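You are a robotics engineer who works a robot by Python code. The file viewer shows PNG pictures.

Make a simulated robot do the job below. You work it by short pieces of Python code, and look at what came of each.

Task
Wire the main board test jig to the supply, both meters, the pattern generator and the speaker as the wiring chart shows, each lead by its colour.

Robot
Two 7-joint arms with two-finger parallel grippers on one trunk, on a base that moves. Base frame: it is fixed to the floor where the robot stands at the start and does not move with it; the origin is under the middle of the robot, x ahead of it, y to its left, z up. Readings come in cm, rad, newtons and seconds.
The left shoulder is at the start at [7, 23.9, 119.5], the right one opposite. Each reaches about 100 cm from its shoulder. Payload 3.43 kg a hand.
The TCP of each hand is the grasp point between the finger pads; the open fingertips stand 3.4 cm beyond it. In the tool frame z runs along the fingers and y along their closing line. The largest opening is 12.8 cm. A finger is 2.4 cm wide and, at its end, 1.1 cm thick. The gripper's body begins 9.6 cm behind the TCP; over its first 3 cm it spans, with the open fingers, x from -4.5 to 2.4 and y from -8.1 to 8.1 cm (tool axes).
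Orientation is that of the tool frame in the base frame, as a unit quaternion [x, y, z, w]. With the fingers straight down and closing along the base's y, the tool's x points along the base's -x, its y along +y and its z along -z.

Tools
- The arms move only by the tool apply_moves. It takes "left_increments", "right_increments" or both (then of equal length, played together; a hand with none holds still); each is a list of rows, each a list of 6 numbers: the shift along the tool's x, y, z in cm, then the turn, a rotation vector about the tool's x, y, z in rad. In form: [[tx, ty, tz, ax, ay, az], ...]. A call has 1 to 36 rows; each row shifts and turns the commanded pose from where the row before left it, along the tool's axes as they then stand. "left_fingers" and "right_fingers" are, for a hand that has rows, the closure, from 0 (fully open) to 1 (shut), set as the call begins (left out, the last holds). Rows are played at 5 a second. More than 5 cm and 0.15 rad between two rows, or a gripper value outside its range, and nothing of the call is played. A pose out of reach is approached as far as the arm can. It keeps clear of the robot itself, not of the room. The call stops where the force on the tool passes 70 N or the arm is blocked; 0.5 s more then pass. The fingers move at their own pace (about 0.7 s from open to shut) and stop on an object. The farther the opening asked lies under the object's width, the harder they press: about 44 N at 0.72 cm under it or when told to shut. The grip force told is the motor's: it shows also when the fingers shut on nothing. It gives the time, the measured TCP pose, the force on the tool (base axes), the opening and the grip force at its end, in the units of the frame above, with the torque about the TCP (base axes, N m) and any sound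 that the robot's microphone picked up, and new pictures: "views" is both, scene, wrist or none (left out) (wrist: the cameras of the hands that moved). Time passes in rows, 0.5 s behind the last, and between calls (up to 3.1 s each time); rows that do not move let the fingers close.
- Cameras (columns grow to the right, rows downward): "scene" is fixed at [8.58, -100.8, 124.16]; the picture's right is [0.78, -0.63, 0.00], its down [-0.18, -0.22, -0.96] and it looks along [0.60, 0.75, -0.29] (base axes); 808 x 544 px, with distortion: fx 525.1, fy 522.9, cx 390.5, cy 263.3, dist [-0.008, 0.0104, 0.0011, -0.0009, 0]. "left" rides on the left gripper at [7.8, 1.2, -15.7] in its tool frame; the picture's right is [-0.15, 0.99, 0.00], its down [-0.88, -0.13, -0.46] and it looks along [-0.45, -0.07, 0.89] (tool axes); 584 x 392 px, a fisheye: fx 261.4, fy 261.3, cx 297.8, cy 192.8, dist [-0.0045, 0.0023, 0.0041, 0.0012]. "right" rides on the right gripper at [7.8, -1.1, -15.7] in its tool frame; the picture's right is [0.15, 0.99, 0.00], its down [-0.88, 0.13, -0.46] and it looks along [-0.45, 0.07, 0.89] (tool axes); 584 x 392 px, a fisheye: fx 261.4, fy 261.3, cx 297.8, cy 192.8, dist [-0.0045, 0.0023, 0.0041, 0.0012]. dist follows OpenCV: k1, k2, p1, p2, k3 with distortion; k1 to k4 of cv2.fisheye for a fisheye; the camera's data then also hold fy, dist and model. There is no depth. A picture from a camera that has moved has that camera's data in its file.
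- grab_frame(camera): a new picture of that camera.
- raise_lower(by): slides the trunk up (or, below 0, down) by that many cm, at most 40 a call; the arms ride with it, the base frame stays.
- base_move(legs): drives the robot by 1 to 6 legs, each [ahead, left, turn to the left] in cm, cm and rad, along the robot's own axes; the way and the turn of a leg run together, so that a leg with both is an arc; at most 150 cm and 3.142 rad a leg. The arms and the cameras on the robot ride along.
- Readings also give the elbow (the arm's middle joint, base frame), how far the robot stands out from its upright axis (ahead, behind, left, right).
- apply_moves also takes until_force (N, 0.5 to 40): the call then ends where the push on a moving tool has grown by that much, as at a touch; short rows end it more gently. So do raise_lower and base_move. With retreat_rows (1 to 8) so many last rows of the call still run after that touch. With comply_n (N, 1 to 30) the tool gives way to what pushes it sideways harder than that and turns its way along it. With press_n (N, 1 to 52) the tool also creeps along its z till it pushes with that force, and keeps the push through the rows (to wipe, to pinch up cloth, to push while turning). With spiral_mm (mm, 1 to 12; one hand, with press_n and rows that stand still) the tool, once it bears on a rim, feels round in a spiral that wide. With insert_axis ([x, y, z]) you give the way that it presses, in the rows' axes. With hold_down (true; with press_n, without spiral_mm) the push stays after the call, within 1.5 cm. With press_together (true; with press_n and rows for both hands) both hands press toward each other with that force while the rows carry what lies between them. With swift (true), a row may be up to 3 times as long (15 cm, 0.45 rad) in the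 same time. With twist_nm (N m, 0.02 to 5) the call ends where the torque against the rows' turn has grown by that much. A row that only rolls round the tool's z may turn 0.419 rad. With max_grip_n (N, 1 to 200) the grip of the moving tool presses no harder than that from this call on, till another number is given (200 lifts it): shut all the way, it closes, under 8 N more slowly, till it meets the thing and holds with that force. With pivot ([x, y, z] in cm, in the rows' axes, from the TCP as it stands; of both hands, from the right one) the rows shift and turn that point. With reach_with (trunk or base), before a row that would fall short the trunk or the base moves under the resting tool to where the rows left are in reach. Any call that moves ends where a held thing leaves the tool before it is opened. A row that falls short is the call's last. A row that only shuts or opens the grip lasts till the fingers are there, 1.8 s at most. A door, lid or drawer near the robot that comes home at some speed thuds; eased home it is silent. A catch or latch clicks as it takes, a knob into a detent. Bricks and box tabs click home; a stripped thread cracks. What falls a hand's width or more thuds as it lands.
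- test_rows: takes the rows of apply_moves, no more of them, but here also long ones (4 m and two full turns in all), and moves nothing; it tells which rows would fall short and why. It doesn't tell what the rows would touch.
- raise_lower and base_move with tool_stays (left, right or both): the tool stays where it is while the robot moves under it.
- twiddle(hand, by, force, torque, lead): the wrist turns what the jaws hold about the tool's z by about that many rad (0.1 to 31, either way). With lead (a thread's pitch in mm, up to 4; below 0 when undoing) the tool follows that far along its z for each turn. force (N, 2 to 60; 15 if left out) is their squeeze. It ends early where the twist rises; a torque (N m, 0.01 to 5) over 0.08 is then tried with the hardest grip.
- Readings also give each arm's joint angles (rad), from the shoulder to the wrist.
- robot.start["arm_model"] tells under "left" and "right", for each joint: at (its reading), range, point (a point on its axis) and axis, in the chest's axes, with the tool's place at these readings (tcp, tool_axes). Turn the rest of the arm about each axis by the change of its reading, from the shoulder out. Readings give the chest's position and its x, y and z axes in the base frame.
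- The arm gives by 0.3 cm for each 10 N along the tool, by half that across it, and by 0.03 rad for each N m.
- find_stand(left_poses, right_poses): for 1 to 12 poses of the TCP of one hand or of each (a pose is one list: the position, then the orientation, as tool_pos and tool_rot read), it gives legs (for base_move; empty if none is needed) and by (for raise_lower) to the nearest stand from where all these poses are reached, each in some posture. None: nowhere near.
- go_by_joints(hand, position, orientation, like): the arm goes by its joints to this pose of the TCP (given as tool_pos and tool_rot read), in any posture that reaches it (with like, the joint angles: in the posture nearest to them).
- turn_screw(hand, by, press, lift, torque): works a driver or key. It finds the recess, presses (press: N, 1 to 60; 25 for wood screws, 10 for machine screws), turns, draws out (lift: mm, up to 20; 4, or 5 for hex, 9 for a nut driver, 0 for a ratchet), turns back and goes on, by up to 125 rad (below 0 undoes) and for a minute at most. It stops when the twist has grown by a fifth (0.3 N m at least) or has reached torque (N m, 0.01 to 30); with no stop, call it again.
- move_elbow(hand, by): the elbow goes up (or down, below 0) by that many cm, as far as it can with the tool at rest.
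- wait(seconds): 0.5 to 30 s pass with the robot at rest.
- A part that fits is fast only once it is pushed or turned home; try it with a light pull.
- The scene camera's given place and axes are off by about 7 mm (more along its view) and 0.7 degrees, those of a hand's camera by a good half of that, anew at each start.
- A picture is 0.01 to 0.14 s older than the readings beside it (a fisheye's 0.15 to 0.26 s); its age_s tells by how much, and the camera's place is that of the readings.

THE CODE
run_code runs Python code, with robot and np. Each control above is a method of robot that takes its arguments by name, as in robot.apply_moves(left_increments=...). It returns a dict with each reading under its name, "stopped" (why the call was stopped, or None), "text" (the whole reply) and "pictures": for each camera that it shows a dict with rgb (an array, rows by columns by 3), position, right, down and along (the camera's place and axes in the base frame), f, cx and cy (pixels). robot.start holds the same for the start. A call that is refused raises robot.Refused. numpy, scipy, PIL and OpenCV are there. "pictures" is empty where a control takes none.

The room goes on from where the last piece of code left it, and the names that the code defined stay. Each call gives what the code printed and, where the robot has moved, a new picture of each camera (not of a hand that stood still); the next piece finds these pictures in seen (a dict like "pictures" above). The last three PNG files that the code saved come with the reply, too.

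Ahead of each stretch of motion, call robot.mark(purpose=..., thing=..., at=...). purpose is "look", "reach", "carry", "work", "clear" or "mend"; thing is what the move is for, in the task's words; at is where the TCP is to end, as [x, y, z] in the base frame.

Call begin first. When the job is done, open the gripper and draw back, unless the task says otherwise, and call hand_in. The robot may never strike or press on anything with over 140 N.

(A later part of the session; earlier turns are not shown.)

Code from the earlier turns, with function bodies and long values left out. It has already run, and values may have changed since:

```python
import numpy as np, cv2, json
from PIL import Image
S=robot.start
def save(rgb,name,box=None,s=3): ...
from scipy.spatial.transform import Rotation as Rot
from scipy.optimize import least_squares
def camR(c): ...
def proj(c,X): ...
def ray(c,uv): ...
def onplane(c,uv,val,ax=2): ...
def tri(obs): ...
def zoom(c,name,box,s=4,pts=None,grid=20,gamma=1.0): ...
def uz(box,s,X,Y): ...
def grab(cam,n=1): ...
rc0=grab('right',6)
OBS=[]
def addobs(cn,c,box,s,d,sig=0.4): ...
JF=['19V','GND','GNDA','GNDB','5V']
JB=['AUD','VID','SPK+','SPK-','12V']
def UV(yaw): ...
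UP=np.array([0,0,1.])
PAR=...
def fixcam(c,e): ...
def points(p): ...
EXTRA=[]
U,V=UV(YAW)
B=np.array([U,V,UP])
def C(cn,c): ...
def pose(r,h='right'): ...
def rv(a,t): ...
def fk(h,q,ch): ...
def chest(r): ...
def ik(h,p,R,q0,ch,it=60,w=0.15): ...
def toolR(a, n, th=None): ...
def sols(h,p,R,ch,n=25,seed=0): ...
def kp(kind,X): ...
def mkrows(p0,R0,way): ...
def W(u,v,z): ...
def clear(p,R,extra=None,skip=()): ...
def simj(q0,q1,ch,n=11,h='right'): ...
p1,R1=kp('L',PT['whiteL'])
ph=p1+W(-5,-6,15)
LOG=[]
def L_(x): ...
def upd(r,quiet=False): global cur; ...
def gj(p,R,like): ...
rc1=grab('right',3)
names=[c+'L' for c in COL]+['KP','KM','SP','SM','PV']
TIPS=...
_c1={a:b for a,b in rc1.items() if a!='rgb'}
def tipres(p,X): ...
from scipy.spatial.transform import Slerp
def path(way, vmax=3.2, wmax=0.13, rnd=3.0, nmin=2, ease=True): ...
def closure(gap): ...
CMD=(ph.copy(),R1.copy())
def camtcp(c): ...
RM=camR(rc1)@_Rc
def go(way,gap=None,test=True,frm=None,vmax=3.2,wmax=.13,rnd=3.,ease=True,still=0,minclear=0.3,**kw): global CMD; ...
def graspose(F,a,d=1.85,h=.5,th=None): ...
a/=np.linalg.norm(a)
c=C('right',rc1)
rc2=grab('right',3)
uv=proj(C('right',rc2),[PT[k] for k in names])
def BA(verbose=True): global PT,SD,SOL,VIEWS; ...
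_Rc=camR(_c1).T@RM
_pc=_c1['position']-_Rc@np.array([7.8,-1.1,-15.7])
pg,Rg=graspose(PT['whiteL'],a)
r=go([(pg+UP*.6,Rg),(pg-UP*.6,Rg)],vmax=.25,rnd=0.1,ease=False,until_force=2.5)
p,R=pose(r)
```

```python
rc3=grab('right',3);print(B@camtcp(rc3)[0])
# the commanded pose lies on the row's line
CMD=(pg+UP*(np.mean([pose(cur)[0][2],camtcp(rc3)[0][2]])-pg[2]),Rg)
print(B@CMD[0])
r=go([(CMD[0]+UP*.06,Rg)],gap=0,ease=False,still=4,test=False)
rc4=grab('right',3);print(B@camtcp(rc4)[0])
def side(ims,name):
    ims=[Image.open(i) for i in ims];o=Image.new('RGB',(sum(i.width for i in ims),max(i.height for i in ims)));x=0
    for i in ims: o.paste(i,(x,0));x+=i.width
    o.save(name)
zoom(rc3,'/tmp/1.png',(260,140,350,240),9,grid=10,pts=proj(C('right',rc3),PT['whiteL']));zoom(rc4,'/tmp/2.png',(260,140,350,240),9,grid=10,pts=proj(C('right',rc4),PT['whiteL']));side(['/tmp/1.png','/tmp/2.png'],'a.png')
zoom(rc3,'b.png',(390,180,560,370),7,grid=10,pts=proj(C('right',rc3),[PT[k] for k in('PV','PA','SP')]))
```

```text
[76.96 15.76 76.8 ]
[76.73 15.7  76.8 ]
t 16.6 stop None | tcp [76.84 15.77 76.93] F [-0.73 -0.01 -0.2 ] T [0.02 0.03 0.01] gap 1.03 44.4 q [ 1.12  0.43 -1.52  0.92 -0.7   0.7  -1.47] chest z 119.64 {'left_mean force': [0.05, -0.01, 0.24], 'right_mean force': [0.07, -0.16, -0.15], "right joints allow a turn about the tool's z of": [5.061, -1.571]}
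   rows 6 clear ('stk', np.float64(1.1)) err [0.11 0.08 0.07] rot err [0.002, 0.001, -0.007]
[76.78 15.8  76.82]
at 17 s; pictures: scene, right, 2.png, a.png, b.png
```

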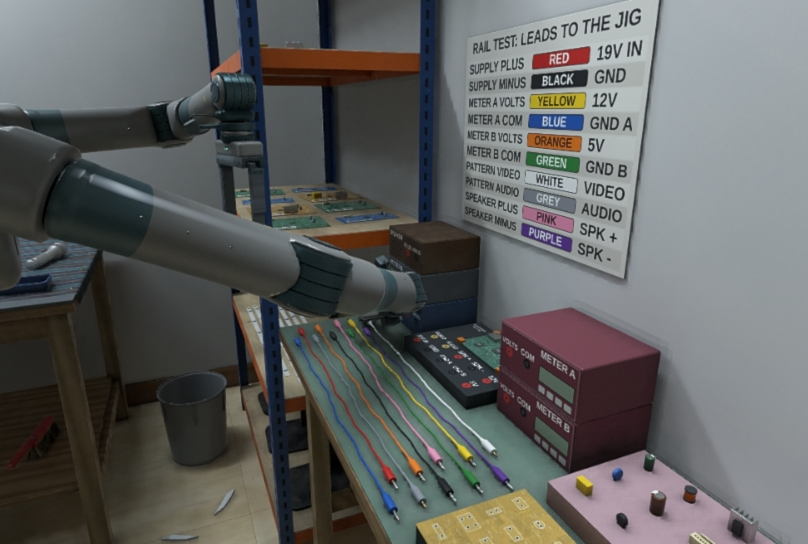

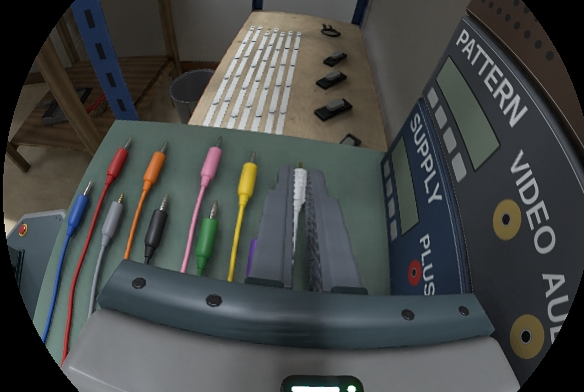

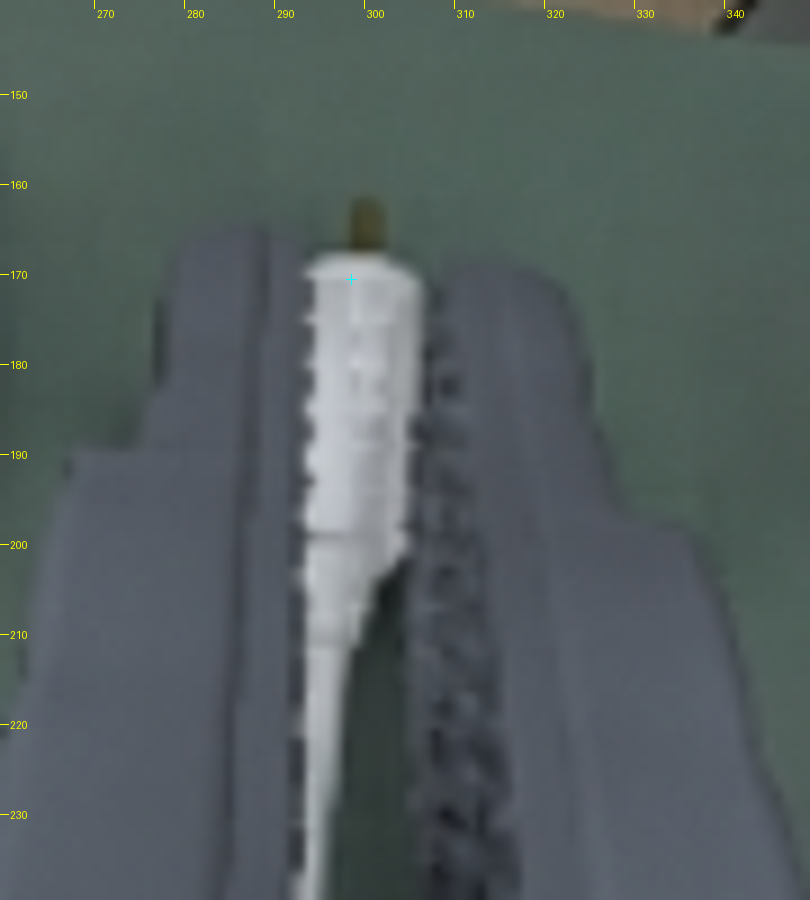

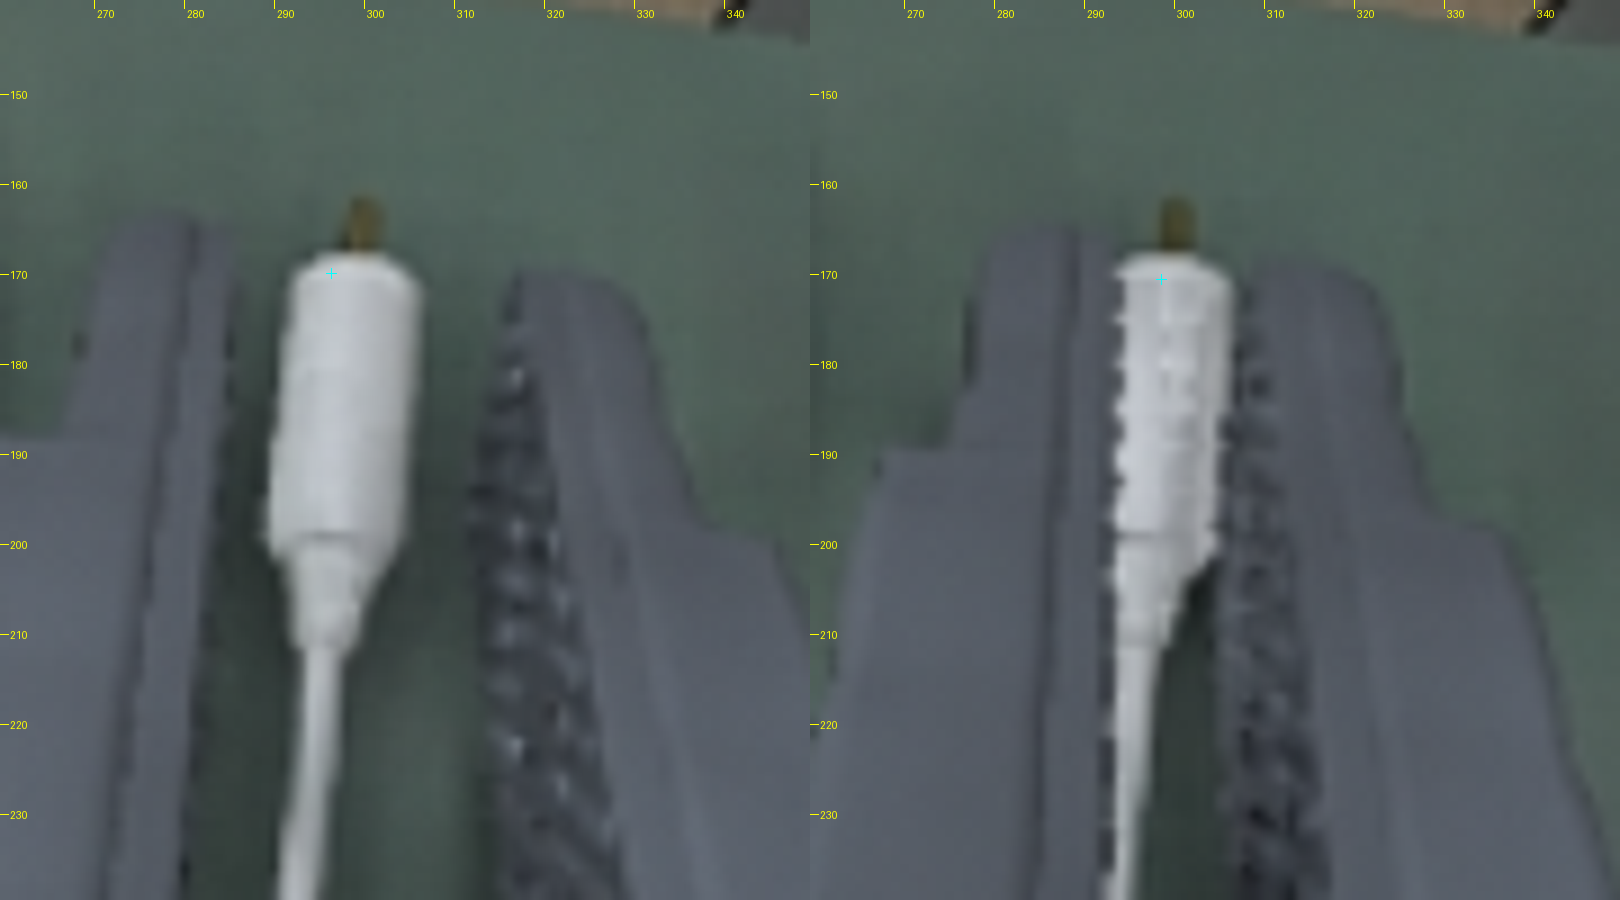

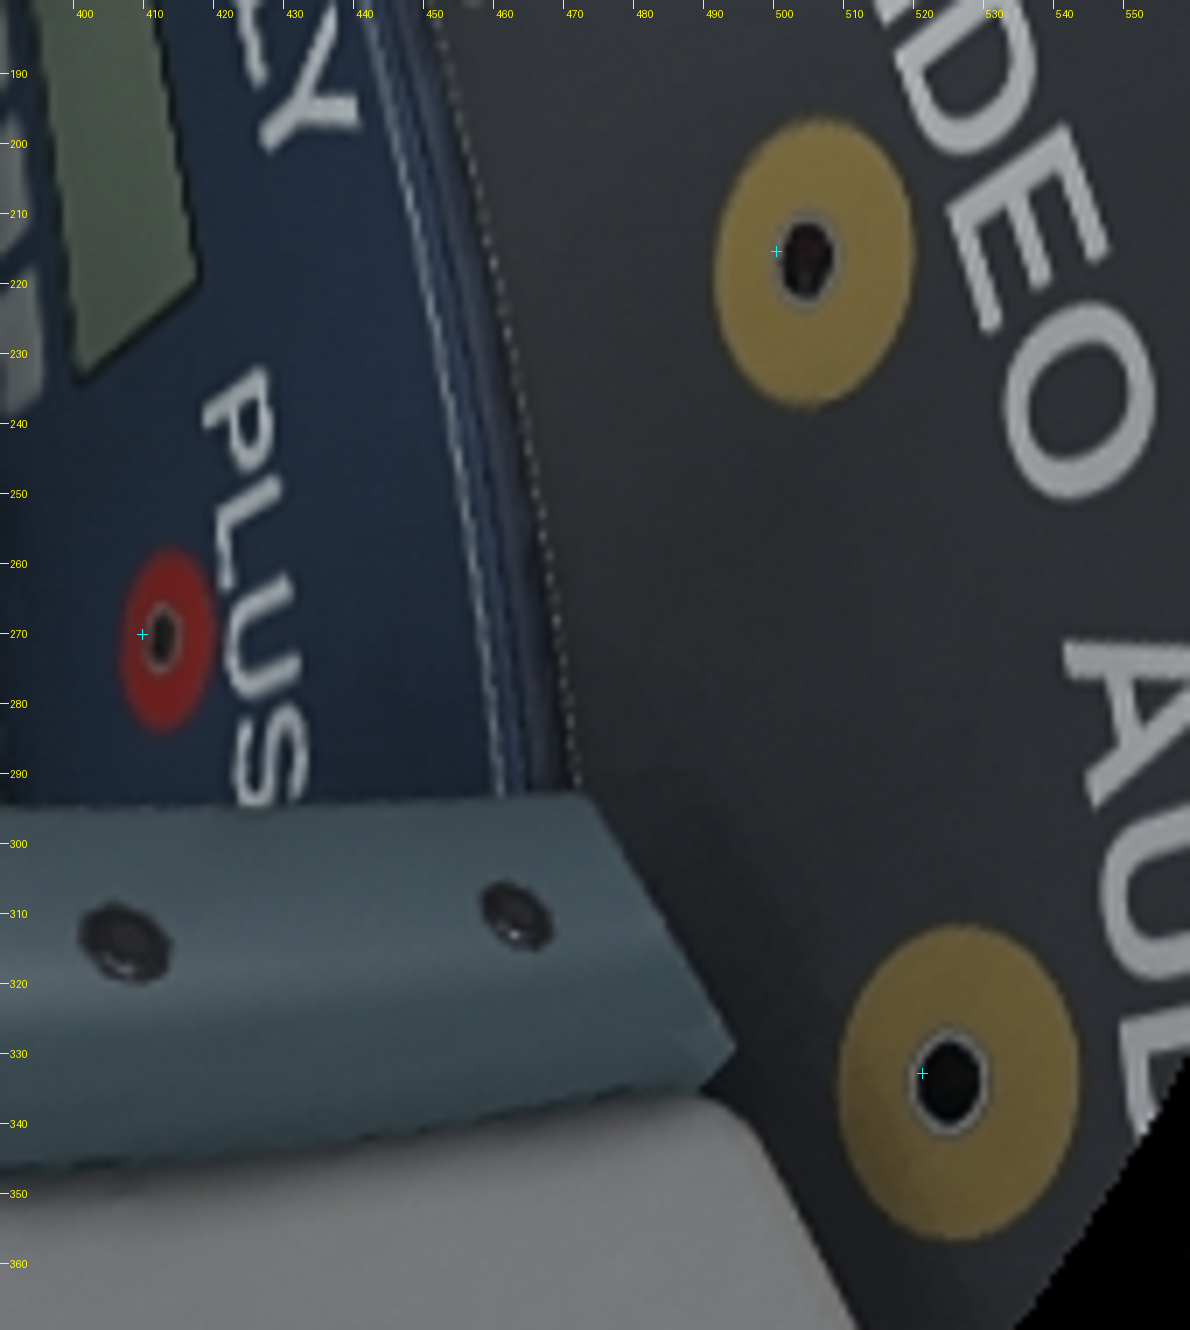

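```python
MOUNT=np.array([7.8,-1.1,-15.7])
def fuse(c,r):
    p1,R1_=camtcp(c);p2,R2_=pose(r)
    R=Rot.from_matrix([R1_,R2_]).mean().as_matrix();cp=(c['position']+p2+R@MOUNT)/2
    c=dict(c);c['position']=cp;c['right'],c['down'],c['along']=RM@R.T;c['p']=cp-R@MOUNT;c['R']=R;return c
# nominal mount axes from all readings so far
RMs=[camR(rc0)@pose(S)[1],camR(rc1)@pose(LOG[0])[1],camR(rc2)@pose(LOG[1])[1],camR(rc3)@pose(LOG[2])[1],camR(rc4)@pose(LOG[3])[1]]
print(np.array2string(np.array([Rot.from_matrix(m).as_rotvec() for m in RMs]),precision=4))
RM=Rot.from_matrix(RMs).mean().as_matrix();print(np.array2string(RM,precision=4))
F={}
for c,r in [(rc0,S),(rc1,LOG[0]),(rc2,LOG[1])]:
    f=fuse(c,r)
    for i,o in enumerate(OBS):
        if o[0]=='right' and np.allclose(o[1]['position'],c['position']): OBS[i]=(o[0],{a:b for a,b in f.items() if a!='rgb'},*o[2:])
for k in [k for k in PAR if k.startswith('v_')]: del PAR[k]
_c1=fuse(rc1,LOG[0]);_pc,_Rc=_c1['p'],_c1['R']
f3=fuse(rc3,LOG[2]);f4=fuse(rc4,LOG[3])
addobs('right',f3,(390,180),7,{'PV':(811,262),'PA':(954,1082),'SP':(166,640)},0.4)
addobs('right',f3,(260,140),9,{'whiteL':(360,285)},0.6)
PAR['pz']=([74.6],[.06])
BA()
for k in ['whiteL','SP','PV','PA','KM','VID','BV']: print(k,B@PT[k])
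def toolcam():
    c=dict(rc0);c['position']=MOUNT.copy();c['right'],c['down'],c['along']=RM;c.pop('rgb');return C('right',c)
c=C('right',f4)
for nm,uv in [('tip',(300.3,161.3)),('face',(299.8,171.2)),('rear',(296.8,200.5)),('tail',(295.5,211))]:
    X=onplane(c,uv,74.6);print(nm,B@X,f4['R'].T@(X-f4['p']))
print(f4['R'].T@a)
```

```text
[[ 0.3896  0.3375 -1.3959]
 [ 0.388   0.338  -1.395 ]
 [ 0.3898  0.3346 -1.3969]
 [ 0.3888  0.3359 -1.3966]
 [ 0.3903  0.3407 -1.3922]]
[[ 0.1461  0.9893  0.0009]
 [-0.8804  0.1305 -0.4558]
 [-0.4511  0.0658  0.8901]]
scene [ 0.492 -0.35   0.787  0.002 -0.007  0.005] [0.237 0.231 0.28  0.002 0.002 0.003]
right [-0.338 -0.682  0.346  0.     0.01  -0.003] [0.076 0.092 0.112 0.002 0.003 0.002]
jig [ 77.386 -23.667  76.944  -0.284   5.212   4.2  ] [0.087 0.099 0.082 0.003 0.015 0.032]
met [ 72.581 -51.789  77.755  -0.28    4.605   8.519] [0.131 0.112 0.091 0.01  0.047 0.059]
stk [ 83.923 -12.938  77.703  -0.285   4.613   7.562] [0.082 0.094 0.105 0.006 0.032 0.064]
off [ 0.007  0.011 -0.     0.016 -0.009  0.191 -0.01  -0.025 -0.073] [0.051 0.051 0.1   0.049 0.031 0.068 0.061 0.047 0.104]
pz [74.604] [0.057]
fing [3.159 1.186 6.429] [0.14  0.027 0.042]
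whiteL [76.78 19.8  74.6 ]
SP [84.16 11.31 77.7 ]
PV [84.18 11.31 85.46]
PA [84.18  6.7  85.46]
KM [84.16  6.67 92.75]
VID [85.13 -6.03 76.94]
BV [ 84.26 -29.16  77.75]
tip [76.8  20.89 74.6 ] [0.76 0.01 5.53]
face [76.83 19.86 74.6 ] [0.22 0.04 4.66]
rear [76.8 17.1 74.6] [-1.25  0.01  2.32]
tail [76.78 16.2  74.6 ] [-1.72 -0.02  1.55]
[ 0.53 -0.01  0.85]
at 17 s; pictures: none, as the robot has not moved
```

```python
TIP=np.array([.76,0,5.53]);AX=np.array([.53,0,.848]);AX/=np.linalg.norm(AX)
def insR(adir,n):
    th=np.arctan2(AX[2],AX[0]);return toolR(adir,n,th)
def inspose(X,adir,n,off):
    R=insR(adir,n);return X-adir*off-R@TIP,R
pI,RI=inspose(PT['PV'],U,UP,3.0)
print(B@pI)
p0,R0=CMD
up1=p0+W(-1,0,4);up2=p0+W(-5,-4,11)
ps=path([CMD,(up1,R0),(up2,R0),(pI,RI)]);print(len(ps),min((clear(*x,skip=('table',)) for x in ps),key=lambda x:x[1]))
print(robot.test_rows(right_increments=mkrows(*CMD,ps))['text'])
ch=chest(cur)
qa=ik('right',up2,R0,cur['right_joint angles'],ch,w=0)[0]
qb,e,mg,P_=ik('right',pI,RI,[1.3,.45,-1.75,1.5,.25,-1.3,-1.35],ch,w=0);print(qa,qb,e,B@P_[5]);simj(qa,qb,ch)
pl,Rl=pose(cur,'left')
az=W(np.cos(-.55),np.sin(-.55),0);Rl2=toolR(az,UP,np.radians(22))@np.diag([-1,-1,1.]);pl2=W(40,26,106)
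pls=path([(pl,Rl),(pl2,Rl2)]);print(len(pls),robot.test_rows(left_increments=mkrows(pl,Rl,pls))['text'])
o=ik('left',pl2,Rl2,cur['left_joint angles'],ch,w=0);print(o[:3],B@o[3][3],o[3][3])
```

```text
[76.08 11.31 87.74]
18 ('stk', np.float64(1.4))
right hand would fall short: row 16, 17 (row 16: the arm would meet the other arm; short by 0.3 cm and 0.087 rad; the last pose is in reach with the trunk moved by 5.0 cm; with reach_with the robot looks for a place from which the rows are in reach)
[ 1.31  0.68 -1.67  1.42 -0.79  0.54 -1.16] [ 1.32  0.36 -1.74  1.67  0.29 -1.51 -1.34] 5.230580111451782e-14 [ 56.07  11.31 100.25]
0.0 [71.73 11.7  87.86] z [-0.    0.85 -0.53] elb [ 53.28 -34.77 110.33] off 0.0 ('stk', np.float64(6.1))
0.1 [73.38 15.34 90.42] z [ 0.12  0.9  -0.42] elb [ 53.66 -33.47 110.13] off 4.6 ('stk', np.float64(5.6))
0.2 [75.17 17.92 92.59] z [ 0.25  0.91 -0.32] elb [ 54.01 -32.16 109.93] off 8.1 ('shelf', np.float64(3.0))
0.3 [76.99 19.51 94.12] z [ 0.38  0.89 -0.25] elb [ 54.31 -30.84 109.75] off 10.4 ('shelf', np.float64(1.3))
0.4 [78.66 20.2  94.88] z [ 0.52  0.83 -0.22] elb [ 54.57 -29.51 109.58] off 11.7 ('shelf', np.float64(0.6))
0.5 [79.98 20.08 94.82] z [ 0.64  0.74 -0.22] elb [ 54.79 -28.17 109.42] off 11.9 ('stk', np.float64(0.3))
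0.6 [80.74 19.29 94.02] z [ 0.74  0.62 -0.25] elb [ 54.97 -26.83 109.27] off 11.2 ('stk', np.float64(-0.5))
0.7 [80.8  17.92 92.63] z [ 0.82  0.49 -0.31] elb [ 55.11 -25.47 109.13] off 9.5 ('stk', np.float64(-0.6))
0.8 [80.05 16.07 90.93] z [ 0.86  0.33 -0.39] elb [ 55.21 -24.12 109.  ] off 7.0 ('stk', np.float64(0.3))
0.9 [78.46 13.84 89.19] z [ 0.87  0.17 -0.46] elb [ 55.26 -22.76 108.89] off 3.8 ('stk', np.float64(2.1))
1.0 [76.08 11.31 87.74] z [ 0.85  0.   -0.53] elb [ 55.27 -21.4  108.78] off 0.0 ('stk', np.float64(4.8))
10 every row is in reach
(array([ 1.52,  0.81, -1.2 ,  2.43, -1.62,  1.55, -2.36]), np.float64(1.1189533739910637e-14), np.float64(0.07968704880662925)) [ 22.61  61.72 119.  ] [ 39.13  52.81 119.  ]
at 17 s; pictures: scene
```

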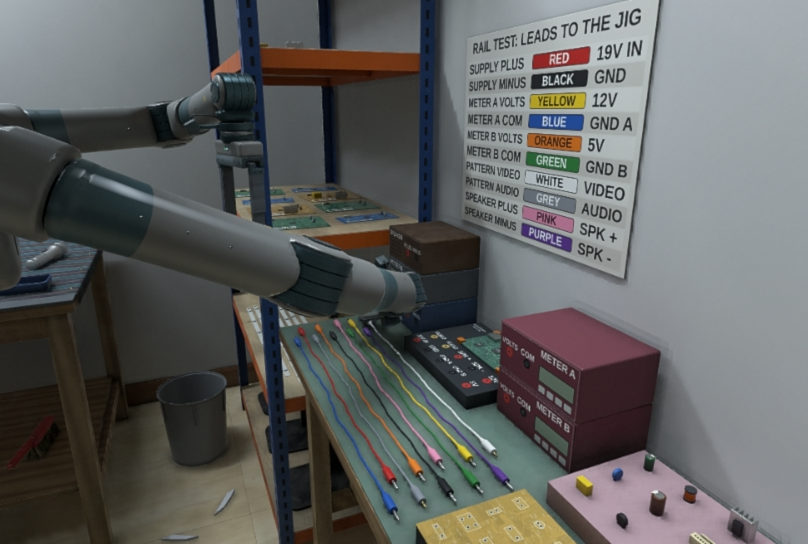

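```python
def viaR(z,xhint=UP):
    z=z/np.linalg.norm(z);x=xhint-z*(xhint@z);x/=np.linalg.norm(x);return np.array([x,np.cross(z,x),z]).T
def track(ps,q,ch,w=0.):
    out=[]
    for p,R in ps:
        q,e,mg,P_=ik('right',p,R,q,ch,it=12,w=w);out.append(np.r_[q,e])
    return np.array(out)
def both(ps,pls):
    rr=mkrows(*CMD,ps);rl=mkrows(pl,Rl,pls);n=max(len(rr),len(rl));z=[[0.]*6]
    return rr+z*(n-len(rr)),rl+z*(n-len(rl))
pl2=W(42,26,106);pls=path([(pl,Rl),(pl2,Rl2)])
for zz in [None,(.3,.9,-.38),(.3,.9,-.3),(.3,.9,-.22)]:
    way=[CMD,(up1,R0),(up2,R0)]+([] if zz is None else [(W(72,11,89),viaR(W(*zz)))])+[(pI,RI)]
    ps=path(way,rnd=2.);rr,rl=both(ps,pls)
    print(zz,len(ps),min((clear(*x,skip=('table',)) for x in ps),key=lambda x:x[1]));print(track(ps,cur['right_joint angles'],ch)[4::2])
    print(robot.test_rows(right_increments=rr,left_increments=rl)['text'])
    print(robot.test_rows(right_increments=rr+[[0,0,0,0,0,2.5]],left_increments=rl+[[0.]*6])['text'])
```

```text
None 18 ('stk', np.float64(1.4))
[[ 1.32  0.68 -1.68  1.43 -0.8   0.5  -1.14  0.  ]
 [ 1.54  0.67 -2.06  1.61 -0.92  0.06 -0.72  0.  ]
 [ 1.8   0.45 -2.55  1.73 -0.62 -0.42 -0.57  0.  ]
 [ 1.82  0.37 -2.57  1.8  -0.19 -0.67 -0.75  0.26]
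 [ 1.82  0.27 -2.56  1.82  0.11 -0.89 -0.76  0.  ]
 [ 1.81  0.17 -2.54  1.77  0.39 -1.06 -0.73  0.  ]
 [ 1.79  0.09 -2.5   1.69  0.61 -1.17 -0.72  0.  ]]
every row is in reach
every row is in reach
(0.3, 0.9, -0.38) 19 ('stk', np.float64(1.4))
[[ 1.3   0.67 -1.66  1.4  -0.79  0.53 -1.18  0.  ]
 [ 1.3   0.75 -1.73  1.59 -0.83  0.19 -1.03  0.  ]
 [ 1.53  0.7  -2.12  1.73 -0.73 -0.28 -0.85  0.  ]
 [ 1.67  0.56 -2.34  1.81 -0.37 -0.62 -0.9   0.  ]
 [ 1.7   0.45 -2.38  1.85 -0.08 -0.88 -0.92  0.  ]
 [ 1.7   0.35 -2.36  1.82  0.19 -1.08 -0.91  0.  ]
 [ 1.69  0.25 -2.31  1.73  0.45 -1.24 -0.9   0.  ]
 [ 1.67  0.2  -2.29  1.67  0.56 -1.31 -0.9   0.  ]]
every row is in reach
every row is in reach
(0.3, 0.9, -0.3) 19 ('stk', np.float64(1.4))
[[ 1.3   0.68 -1.66  1.42 -0.79  0.52 -1.17  0.  ]
 [ 1.22  0.76 -1.62  1.58 -0.79  0.22 -1.13  0.  ]
 [ 1.34  0.75 -1.88  1.71 -0.73 -0.2  -1.    0.  ]
 [ 1.53  0.65 -2.16  1.8  -0.39 -0.59 -1.04  0.  ]
 [ 1.58  0.54 -2.21  1.85 -0.11 -0.88 -1.07  0.  ]
 [ 1.59  0.44 -2.19  1.82  0.14 -1.12 -1.07  0.  ]
 [ 1.57  0.33 -2.14  1.74  0.37 -1.31 -1.05  0.  ]
 [ 1.56  0.28 -2.11  1.67  0.48 -1.39 -1.05  0.  ]]
every row is in reach
every row is in reach
(0.3, 0.9, -0.22) 20 ('stk', np.float64(1.4))
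[[ 1.29  0.67 -1.65  1.4  -0.78  0.54 -1.18  0.  ]
 [ 1.17  0.75 -1.55  1.54 -0.75  0.29 -1.21  0.  ]
 [ 1.05  0.78 -1.48  1.65 -0.73  0.01 -1.23  0.  ]
 [ 1.32  0.73 -1.88  1.77 -0.51 -0.43 -1.16  0.  ]
 [ 1.41  0.65 -2.    1.83 -0.23 -0.76 -1.22  0.  ]
 [ 1.44  0.55 -2.    1.84 -0.   -1.04 -1.24  0.  ]
 [ 1.44  0.45 -1.96  1.79  0.2  -1.27 -1.23  0.  ]
 [ 1.43  0.36 -1.91  1.69  0.35 -1.44 -1.21  0.  ]]
every row is in reach
every row is in reach
at 17 s; pictures: scene
```

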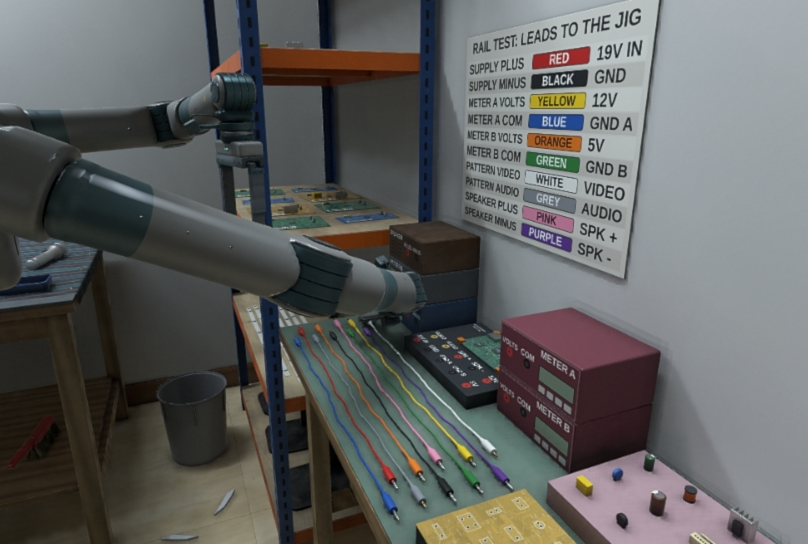

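```python
way=[CMD,(up1,R0),(up2,R0),(W(72,11,89),viaR(W(.3,.9,-.3))),(pI,RI)]
ps=path(way,rnd=2.,vmax=2.5,wmax=.11);rr,rl=both(ps,pls)
print(robot.test_rows(right_increments=rr,left_increments=rl)['text'])
robot.mark(purpose='carry',thing='white lead to PATTERN VIDEO',at=L_(inspose(PT['PV'],U,UP,0)[0]))
r=upd(robot.apply_moves(right_increments=rr,left_increments=rl));CMD=ps[-1]
def look(n=2):
    global fc
    fc=fuse(grab('right',n),cur);return fc
f5=look(3);print(B@f5['p'],B@pI,Rot.from_matrix(f5['R']@RI.T).as_rotvec()@B.T*100)
SOCK=['SP','SM','PV','PA','KP','KM','AV','AC','BV','BC']+JF+JB
uv=np.r_[proj(C('right',f5),[PT[k] for k in SOCK]),proj(toolcam(),[TIP,TIP+AX*3])]
zoom(f5,'a.png',(220,20,420,260),6,pts=uv,grid=10,gamma=.7)
```

```text
every row is in reach
t 22.7 stop None | tcp [76.06 11.24 87.87] F [-0.3   0.33 -0.3 ] T [-0.    0.01  0.01] gap 1.03 43.6 q [ 1.52  0.3  -2.04  1.68  0.44 -1.43 -1.1 ] chest z 119.73 {"left joints allow a turn about the tool's z of": [0.524, -5.411], "right joints allow a turn about the tool's z of": [5.585, -2.269]}
[76.14 11.27 87.87] [76.08 11.31 87.74] [-0.38 -0.14  0.15]
at 23 s; pictures: scene, right, left, a.png
```

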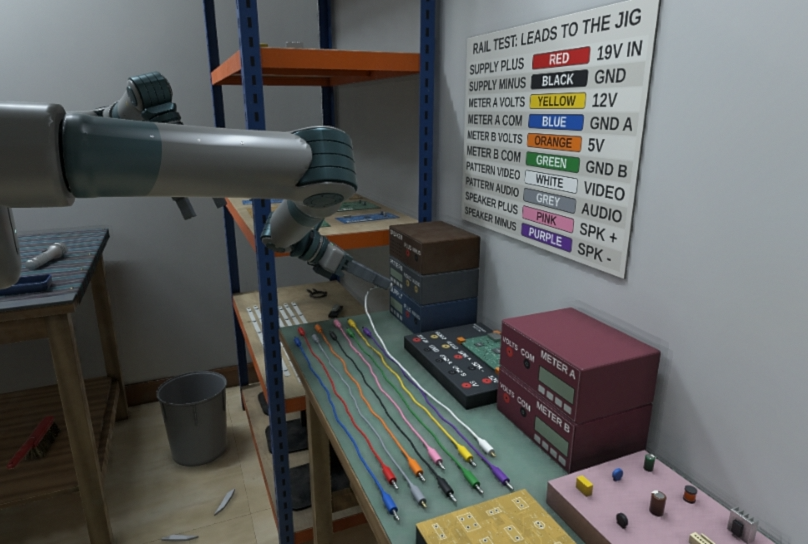

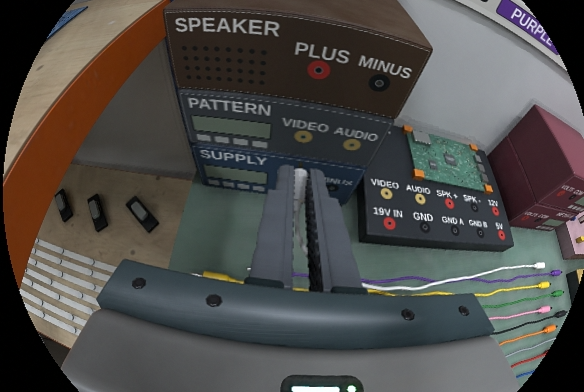

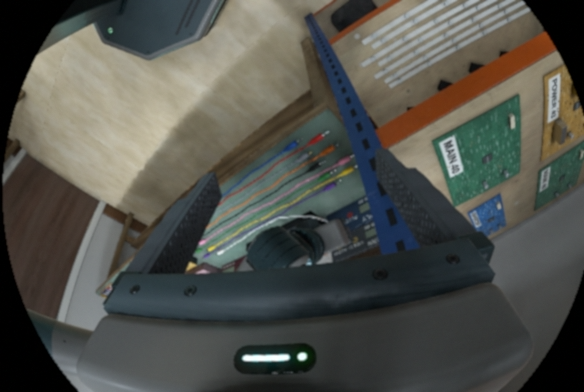

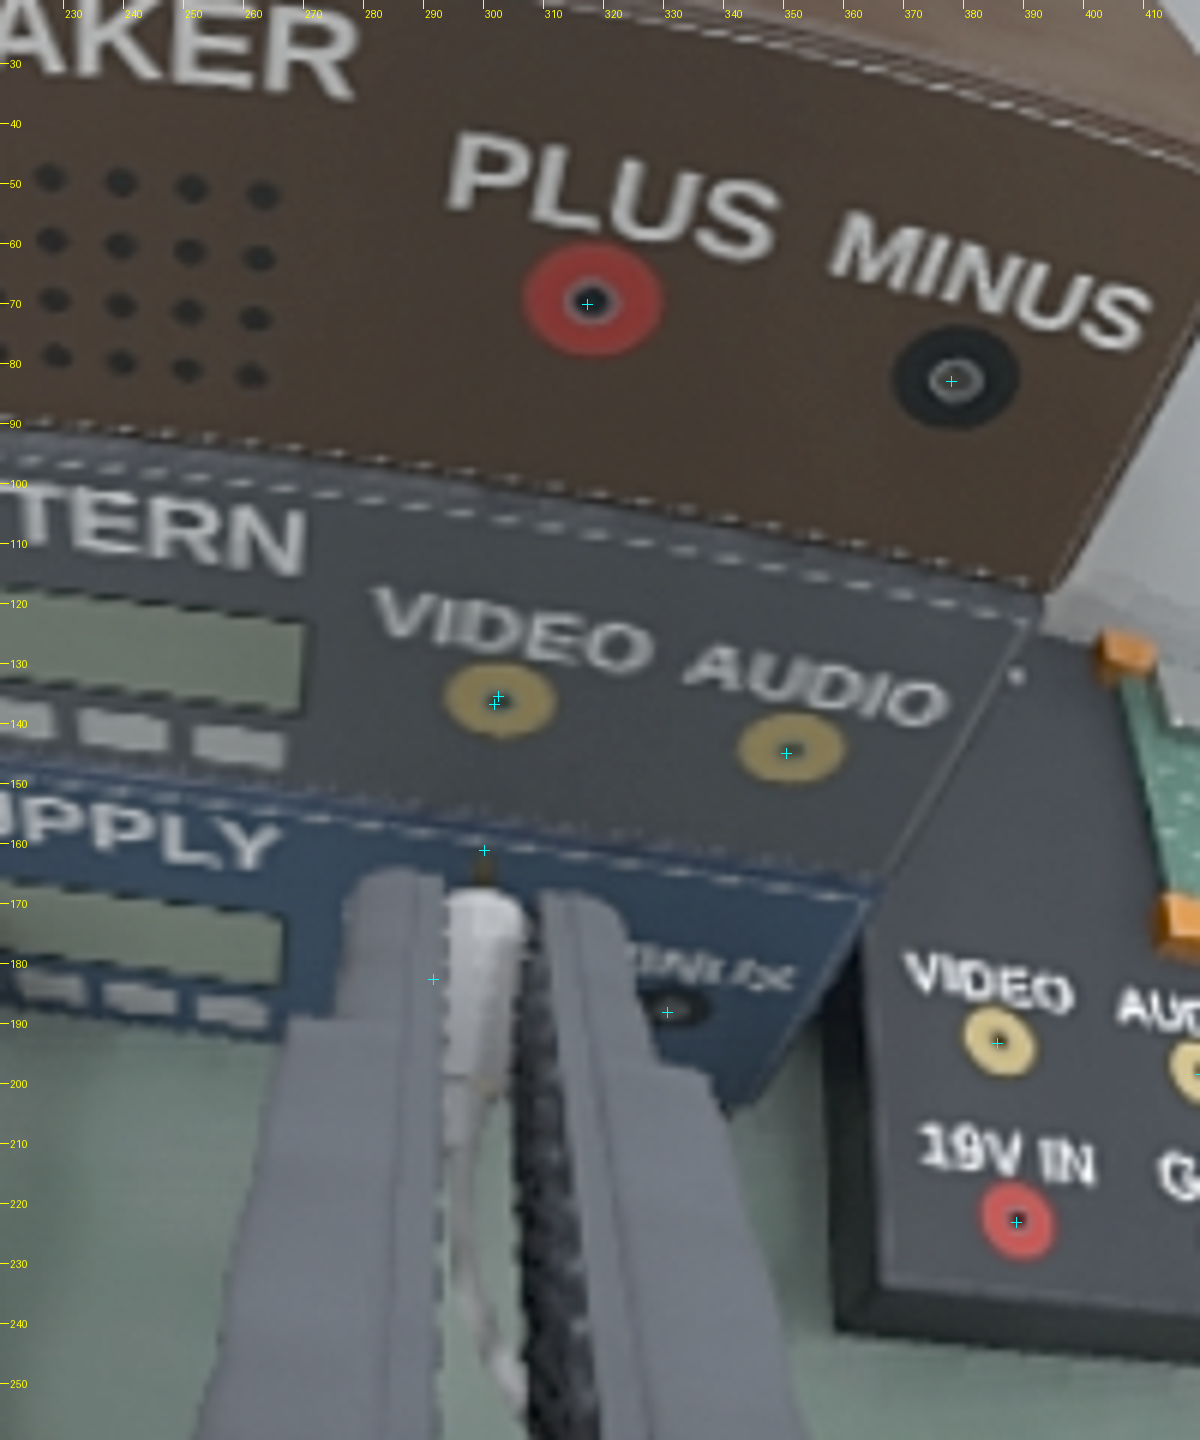

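```python
sw={'AUD':'VID','VID':'AUD'}
OBS[:]=[(a_,b_,sw.get(k,k),d_,e_) for a_,b_,k,d_,e_ in OBS];JB[0],JB[1]='VID','AUD';PT=points(SOL)
SOCK=['SP','SM','PV','PA','KP','KM','AV','AC','BV','BC']+JF+JB
zoom(f5,'a.png',(360,160,584,300),7.5,grid=10,gamma=.7)
sc=grab('scene',3);zoom(sc,'b.png',(280,240,520,470),6,gamma=.7)
```

```text
at 23 s; pictures: a.png, b.png
```

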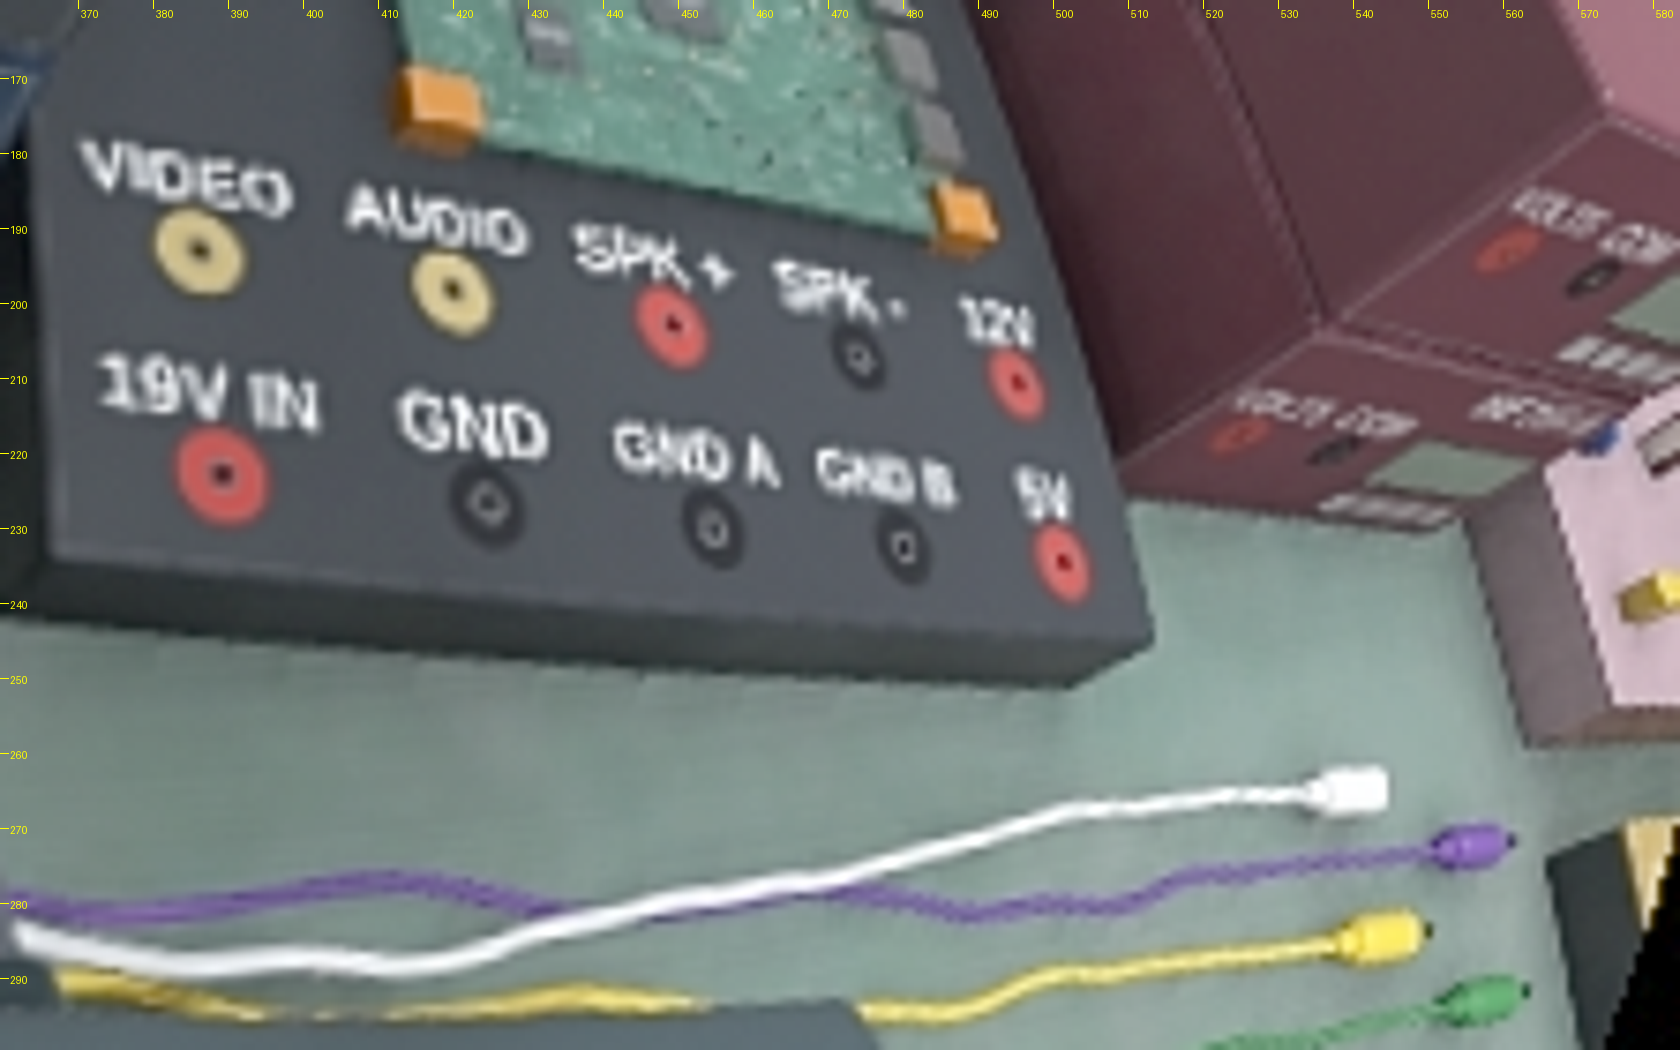

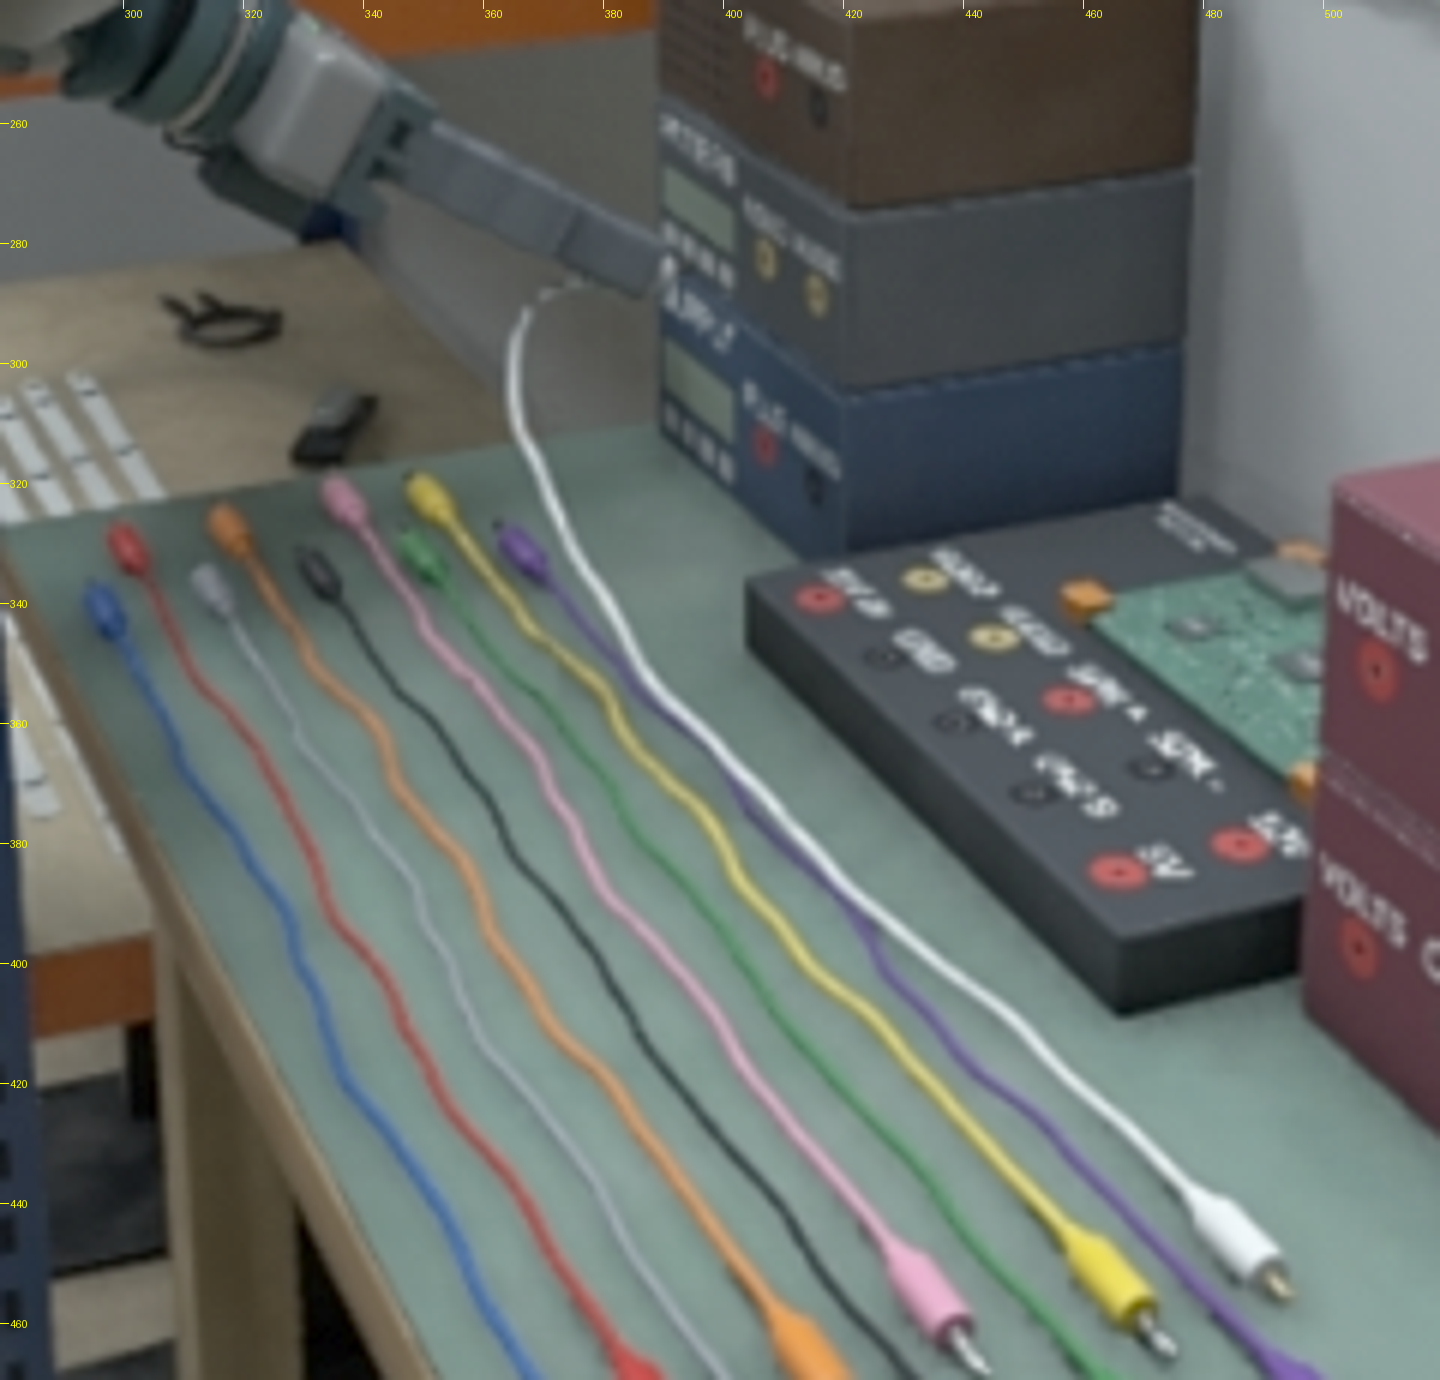

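```python
addobs('right',f5,(360,160),7.5,{'VID':(199,251),'AUD':(453,291),'SPK+':(672,324),'SPK-':(858,356),'12V':(1017,383),'19V':(222,475),'GND':(486,502),'GNDA':(712,526),'GNDB':(902,546),'5V':(1062,562),'BV':(1239,436),'BC':(1336,451),'AV':(1507,251),'AC':(1592,279)},0.3)
addobs('right',f5,(220,20),6,{'KP':(592,301),'KM':(955,379),'PV':(500,701),'PA':(791,749),'SM':(670,1009)},0.3)
BA()
for k in SOCK: print(k,B@PT[k])
def tipnow(r=None):
    p,R=pose(r or cur);return p+R@TIP
# where the pin points, against the socket, both in this view
c=C('right',f5);off=SOL['v_right_%.2f_%.2f_%.2f'%tuple(f5['position'])];print('view corr',off)
pA,RA=inspose(PT['PV'],U,UP,0.5);pB,_=inspose(PT['PV'],U,UP,-1.4)
robot.mark(purpose='work',thing='white plug into PATTERN VIDEO',at=L_(inspose(PT['PV'],U,UP,-1.0)[0]))
r=go([(pA,RA),(pB,RA)],vmax=.3,ease=False,rnd=.1,until_force=6,minclear=-1)
print('tip',B@(tipnow()-PT['PV']))
f=look();zoom(f,'a.png',(260,120,350,220),10,grid=10,gamma=.7,pts=np.r_[proj(C('right',f),PT['PV']),proj(toolcam(),TIP)])
```

```text
scene [ 0.449 -0.298  0.783  0.002 -0.006  0.004] [0.229 0.196 0.243 0.002 0.002 0.002]
right [-0.316 -0.673  0.303 -0.     0.009 -0.004] [0.055 0.066 0.081 0.002 0.002 0.002]
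jig [ 77.421 -23.68   76.958  -0.284   5.211   4.198] [0.059 0.057 0.068 0.003 0.012 0.023]
met [ 72.57  -51.82   77.802  -0.281   4.611   8.507] [0.108 0.086 0.074 0.007 0.041 0.042]
stk [ 83.939 -12.969  77.731  -0.283   4.606   7.565] [0.064 0.051 0.088 0.005 0.023 0.062]
off [-0.004  0.013  0.     0.001 -0.015  0.208 -0.018 -0.015 -0.077] [0.036 0.042 0.1   0.037 0.023 0.062 0.041 0.031 0.106]
pz [74.62] [0.055]
fing [3.123 1.187 6.431] [0.109 0.027 0.042]
SP [84.18 11.29 77.73]
SM [84.2   6.68 77.73]
PV [84.19 11.27 85.5 ]
PA [84.2   6.67 85.5 ]
KP [84.17 11.27 92.78]
KM [84.19  6.66 92.78]
AV [ 84.25 -29.18  86.31]
AC [ 84.28 -33.79  86.31]
BV [ 84.26 -29.19  77.8 ]
BC [ 84.28 -33.8   77.8 ]
19V [80.96 -0.83 76.96]
GND [80.97 -6.04 76.96]
GNDA [ 80.98 -11.25  76.96]
GNDB [ 81.   -16.46  76.96]
5V [ 81.01 -21.67  76.96]
VID [85.15 -0.82 76.96]
AUD [85.17 -6.03 76.96]
SPK+ [ 85.18 -11.24  76.96]
SPK- [ 85.19 -16.45  76.96]
12V [ 85.21 -21.66  76.96]
view corr [-0.02  0.01  0.   -0.   -0.   -0.  ]
t 26.1 stop stopped in row 14 (right hand): the force on the tool changed by as much as was asked; the commanded pose now lies on the row's line, as far along as the tool got | tcp [79.74 11.39 87.93] F [-0.67  1.57  0.3 ] T [-0.01  0.03  0.13] gap 1.03 43.8 q [ 1.52  0.3  -2.05  1.57  0.45 -1.33 -1.15] chest z 119.86 {"right joints allow a turn about the tool's z of": [5.585, -2.269], 'stopped in row 14 (right hand)': "the force on the tool changed by as much as was asked; the commanded pose now lies on the row's line, as far along as the tool got"}
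   rows 15 clear ('stk', np.float64(0.4)) err [-0.75  0.11  0.14] rot err [-0.003, -0.0, 0.003]
tip [0.65 0.12 0.14]
at 26 s; pictures: scene, right, a.png
```

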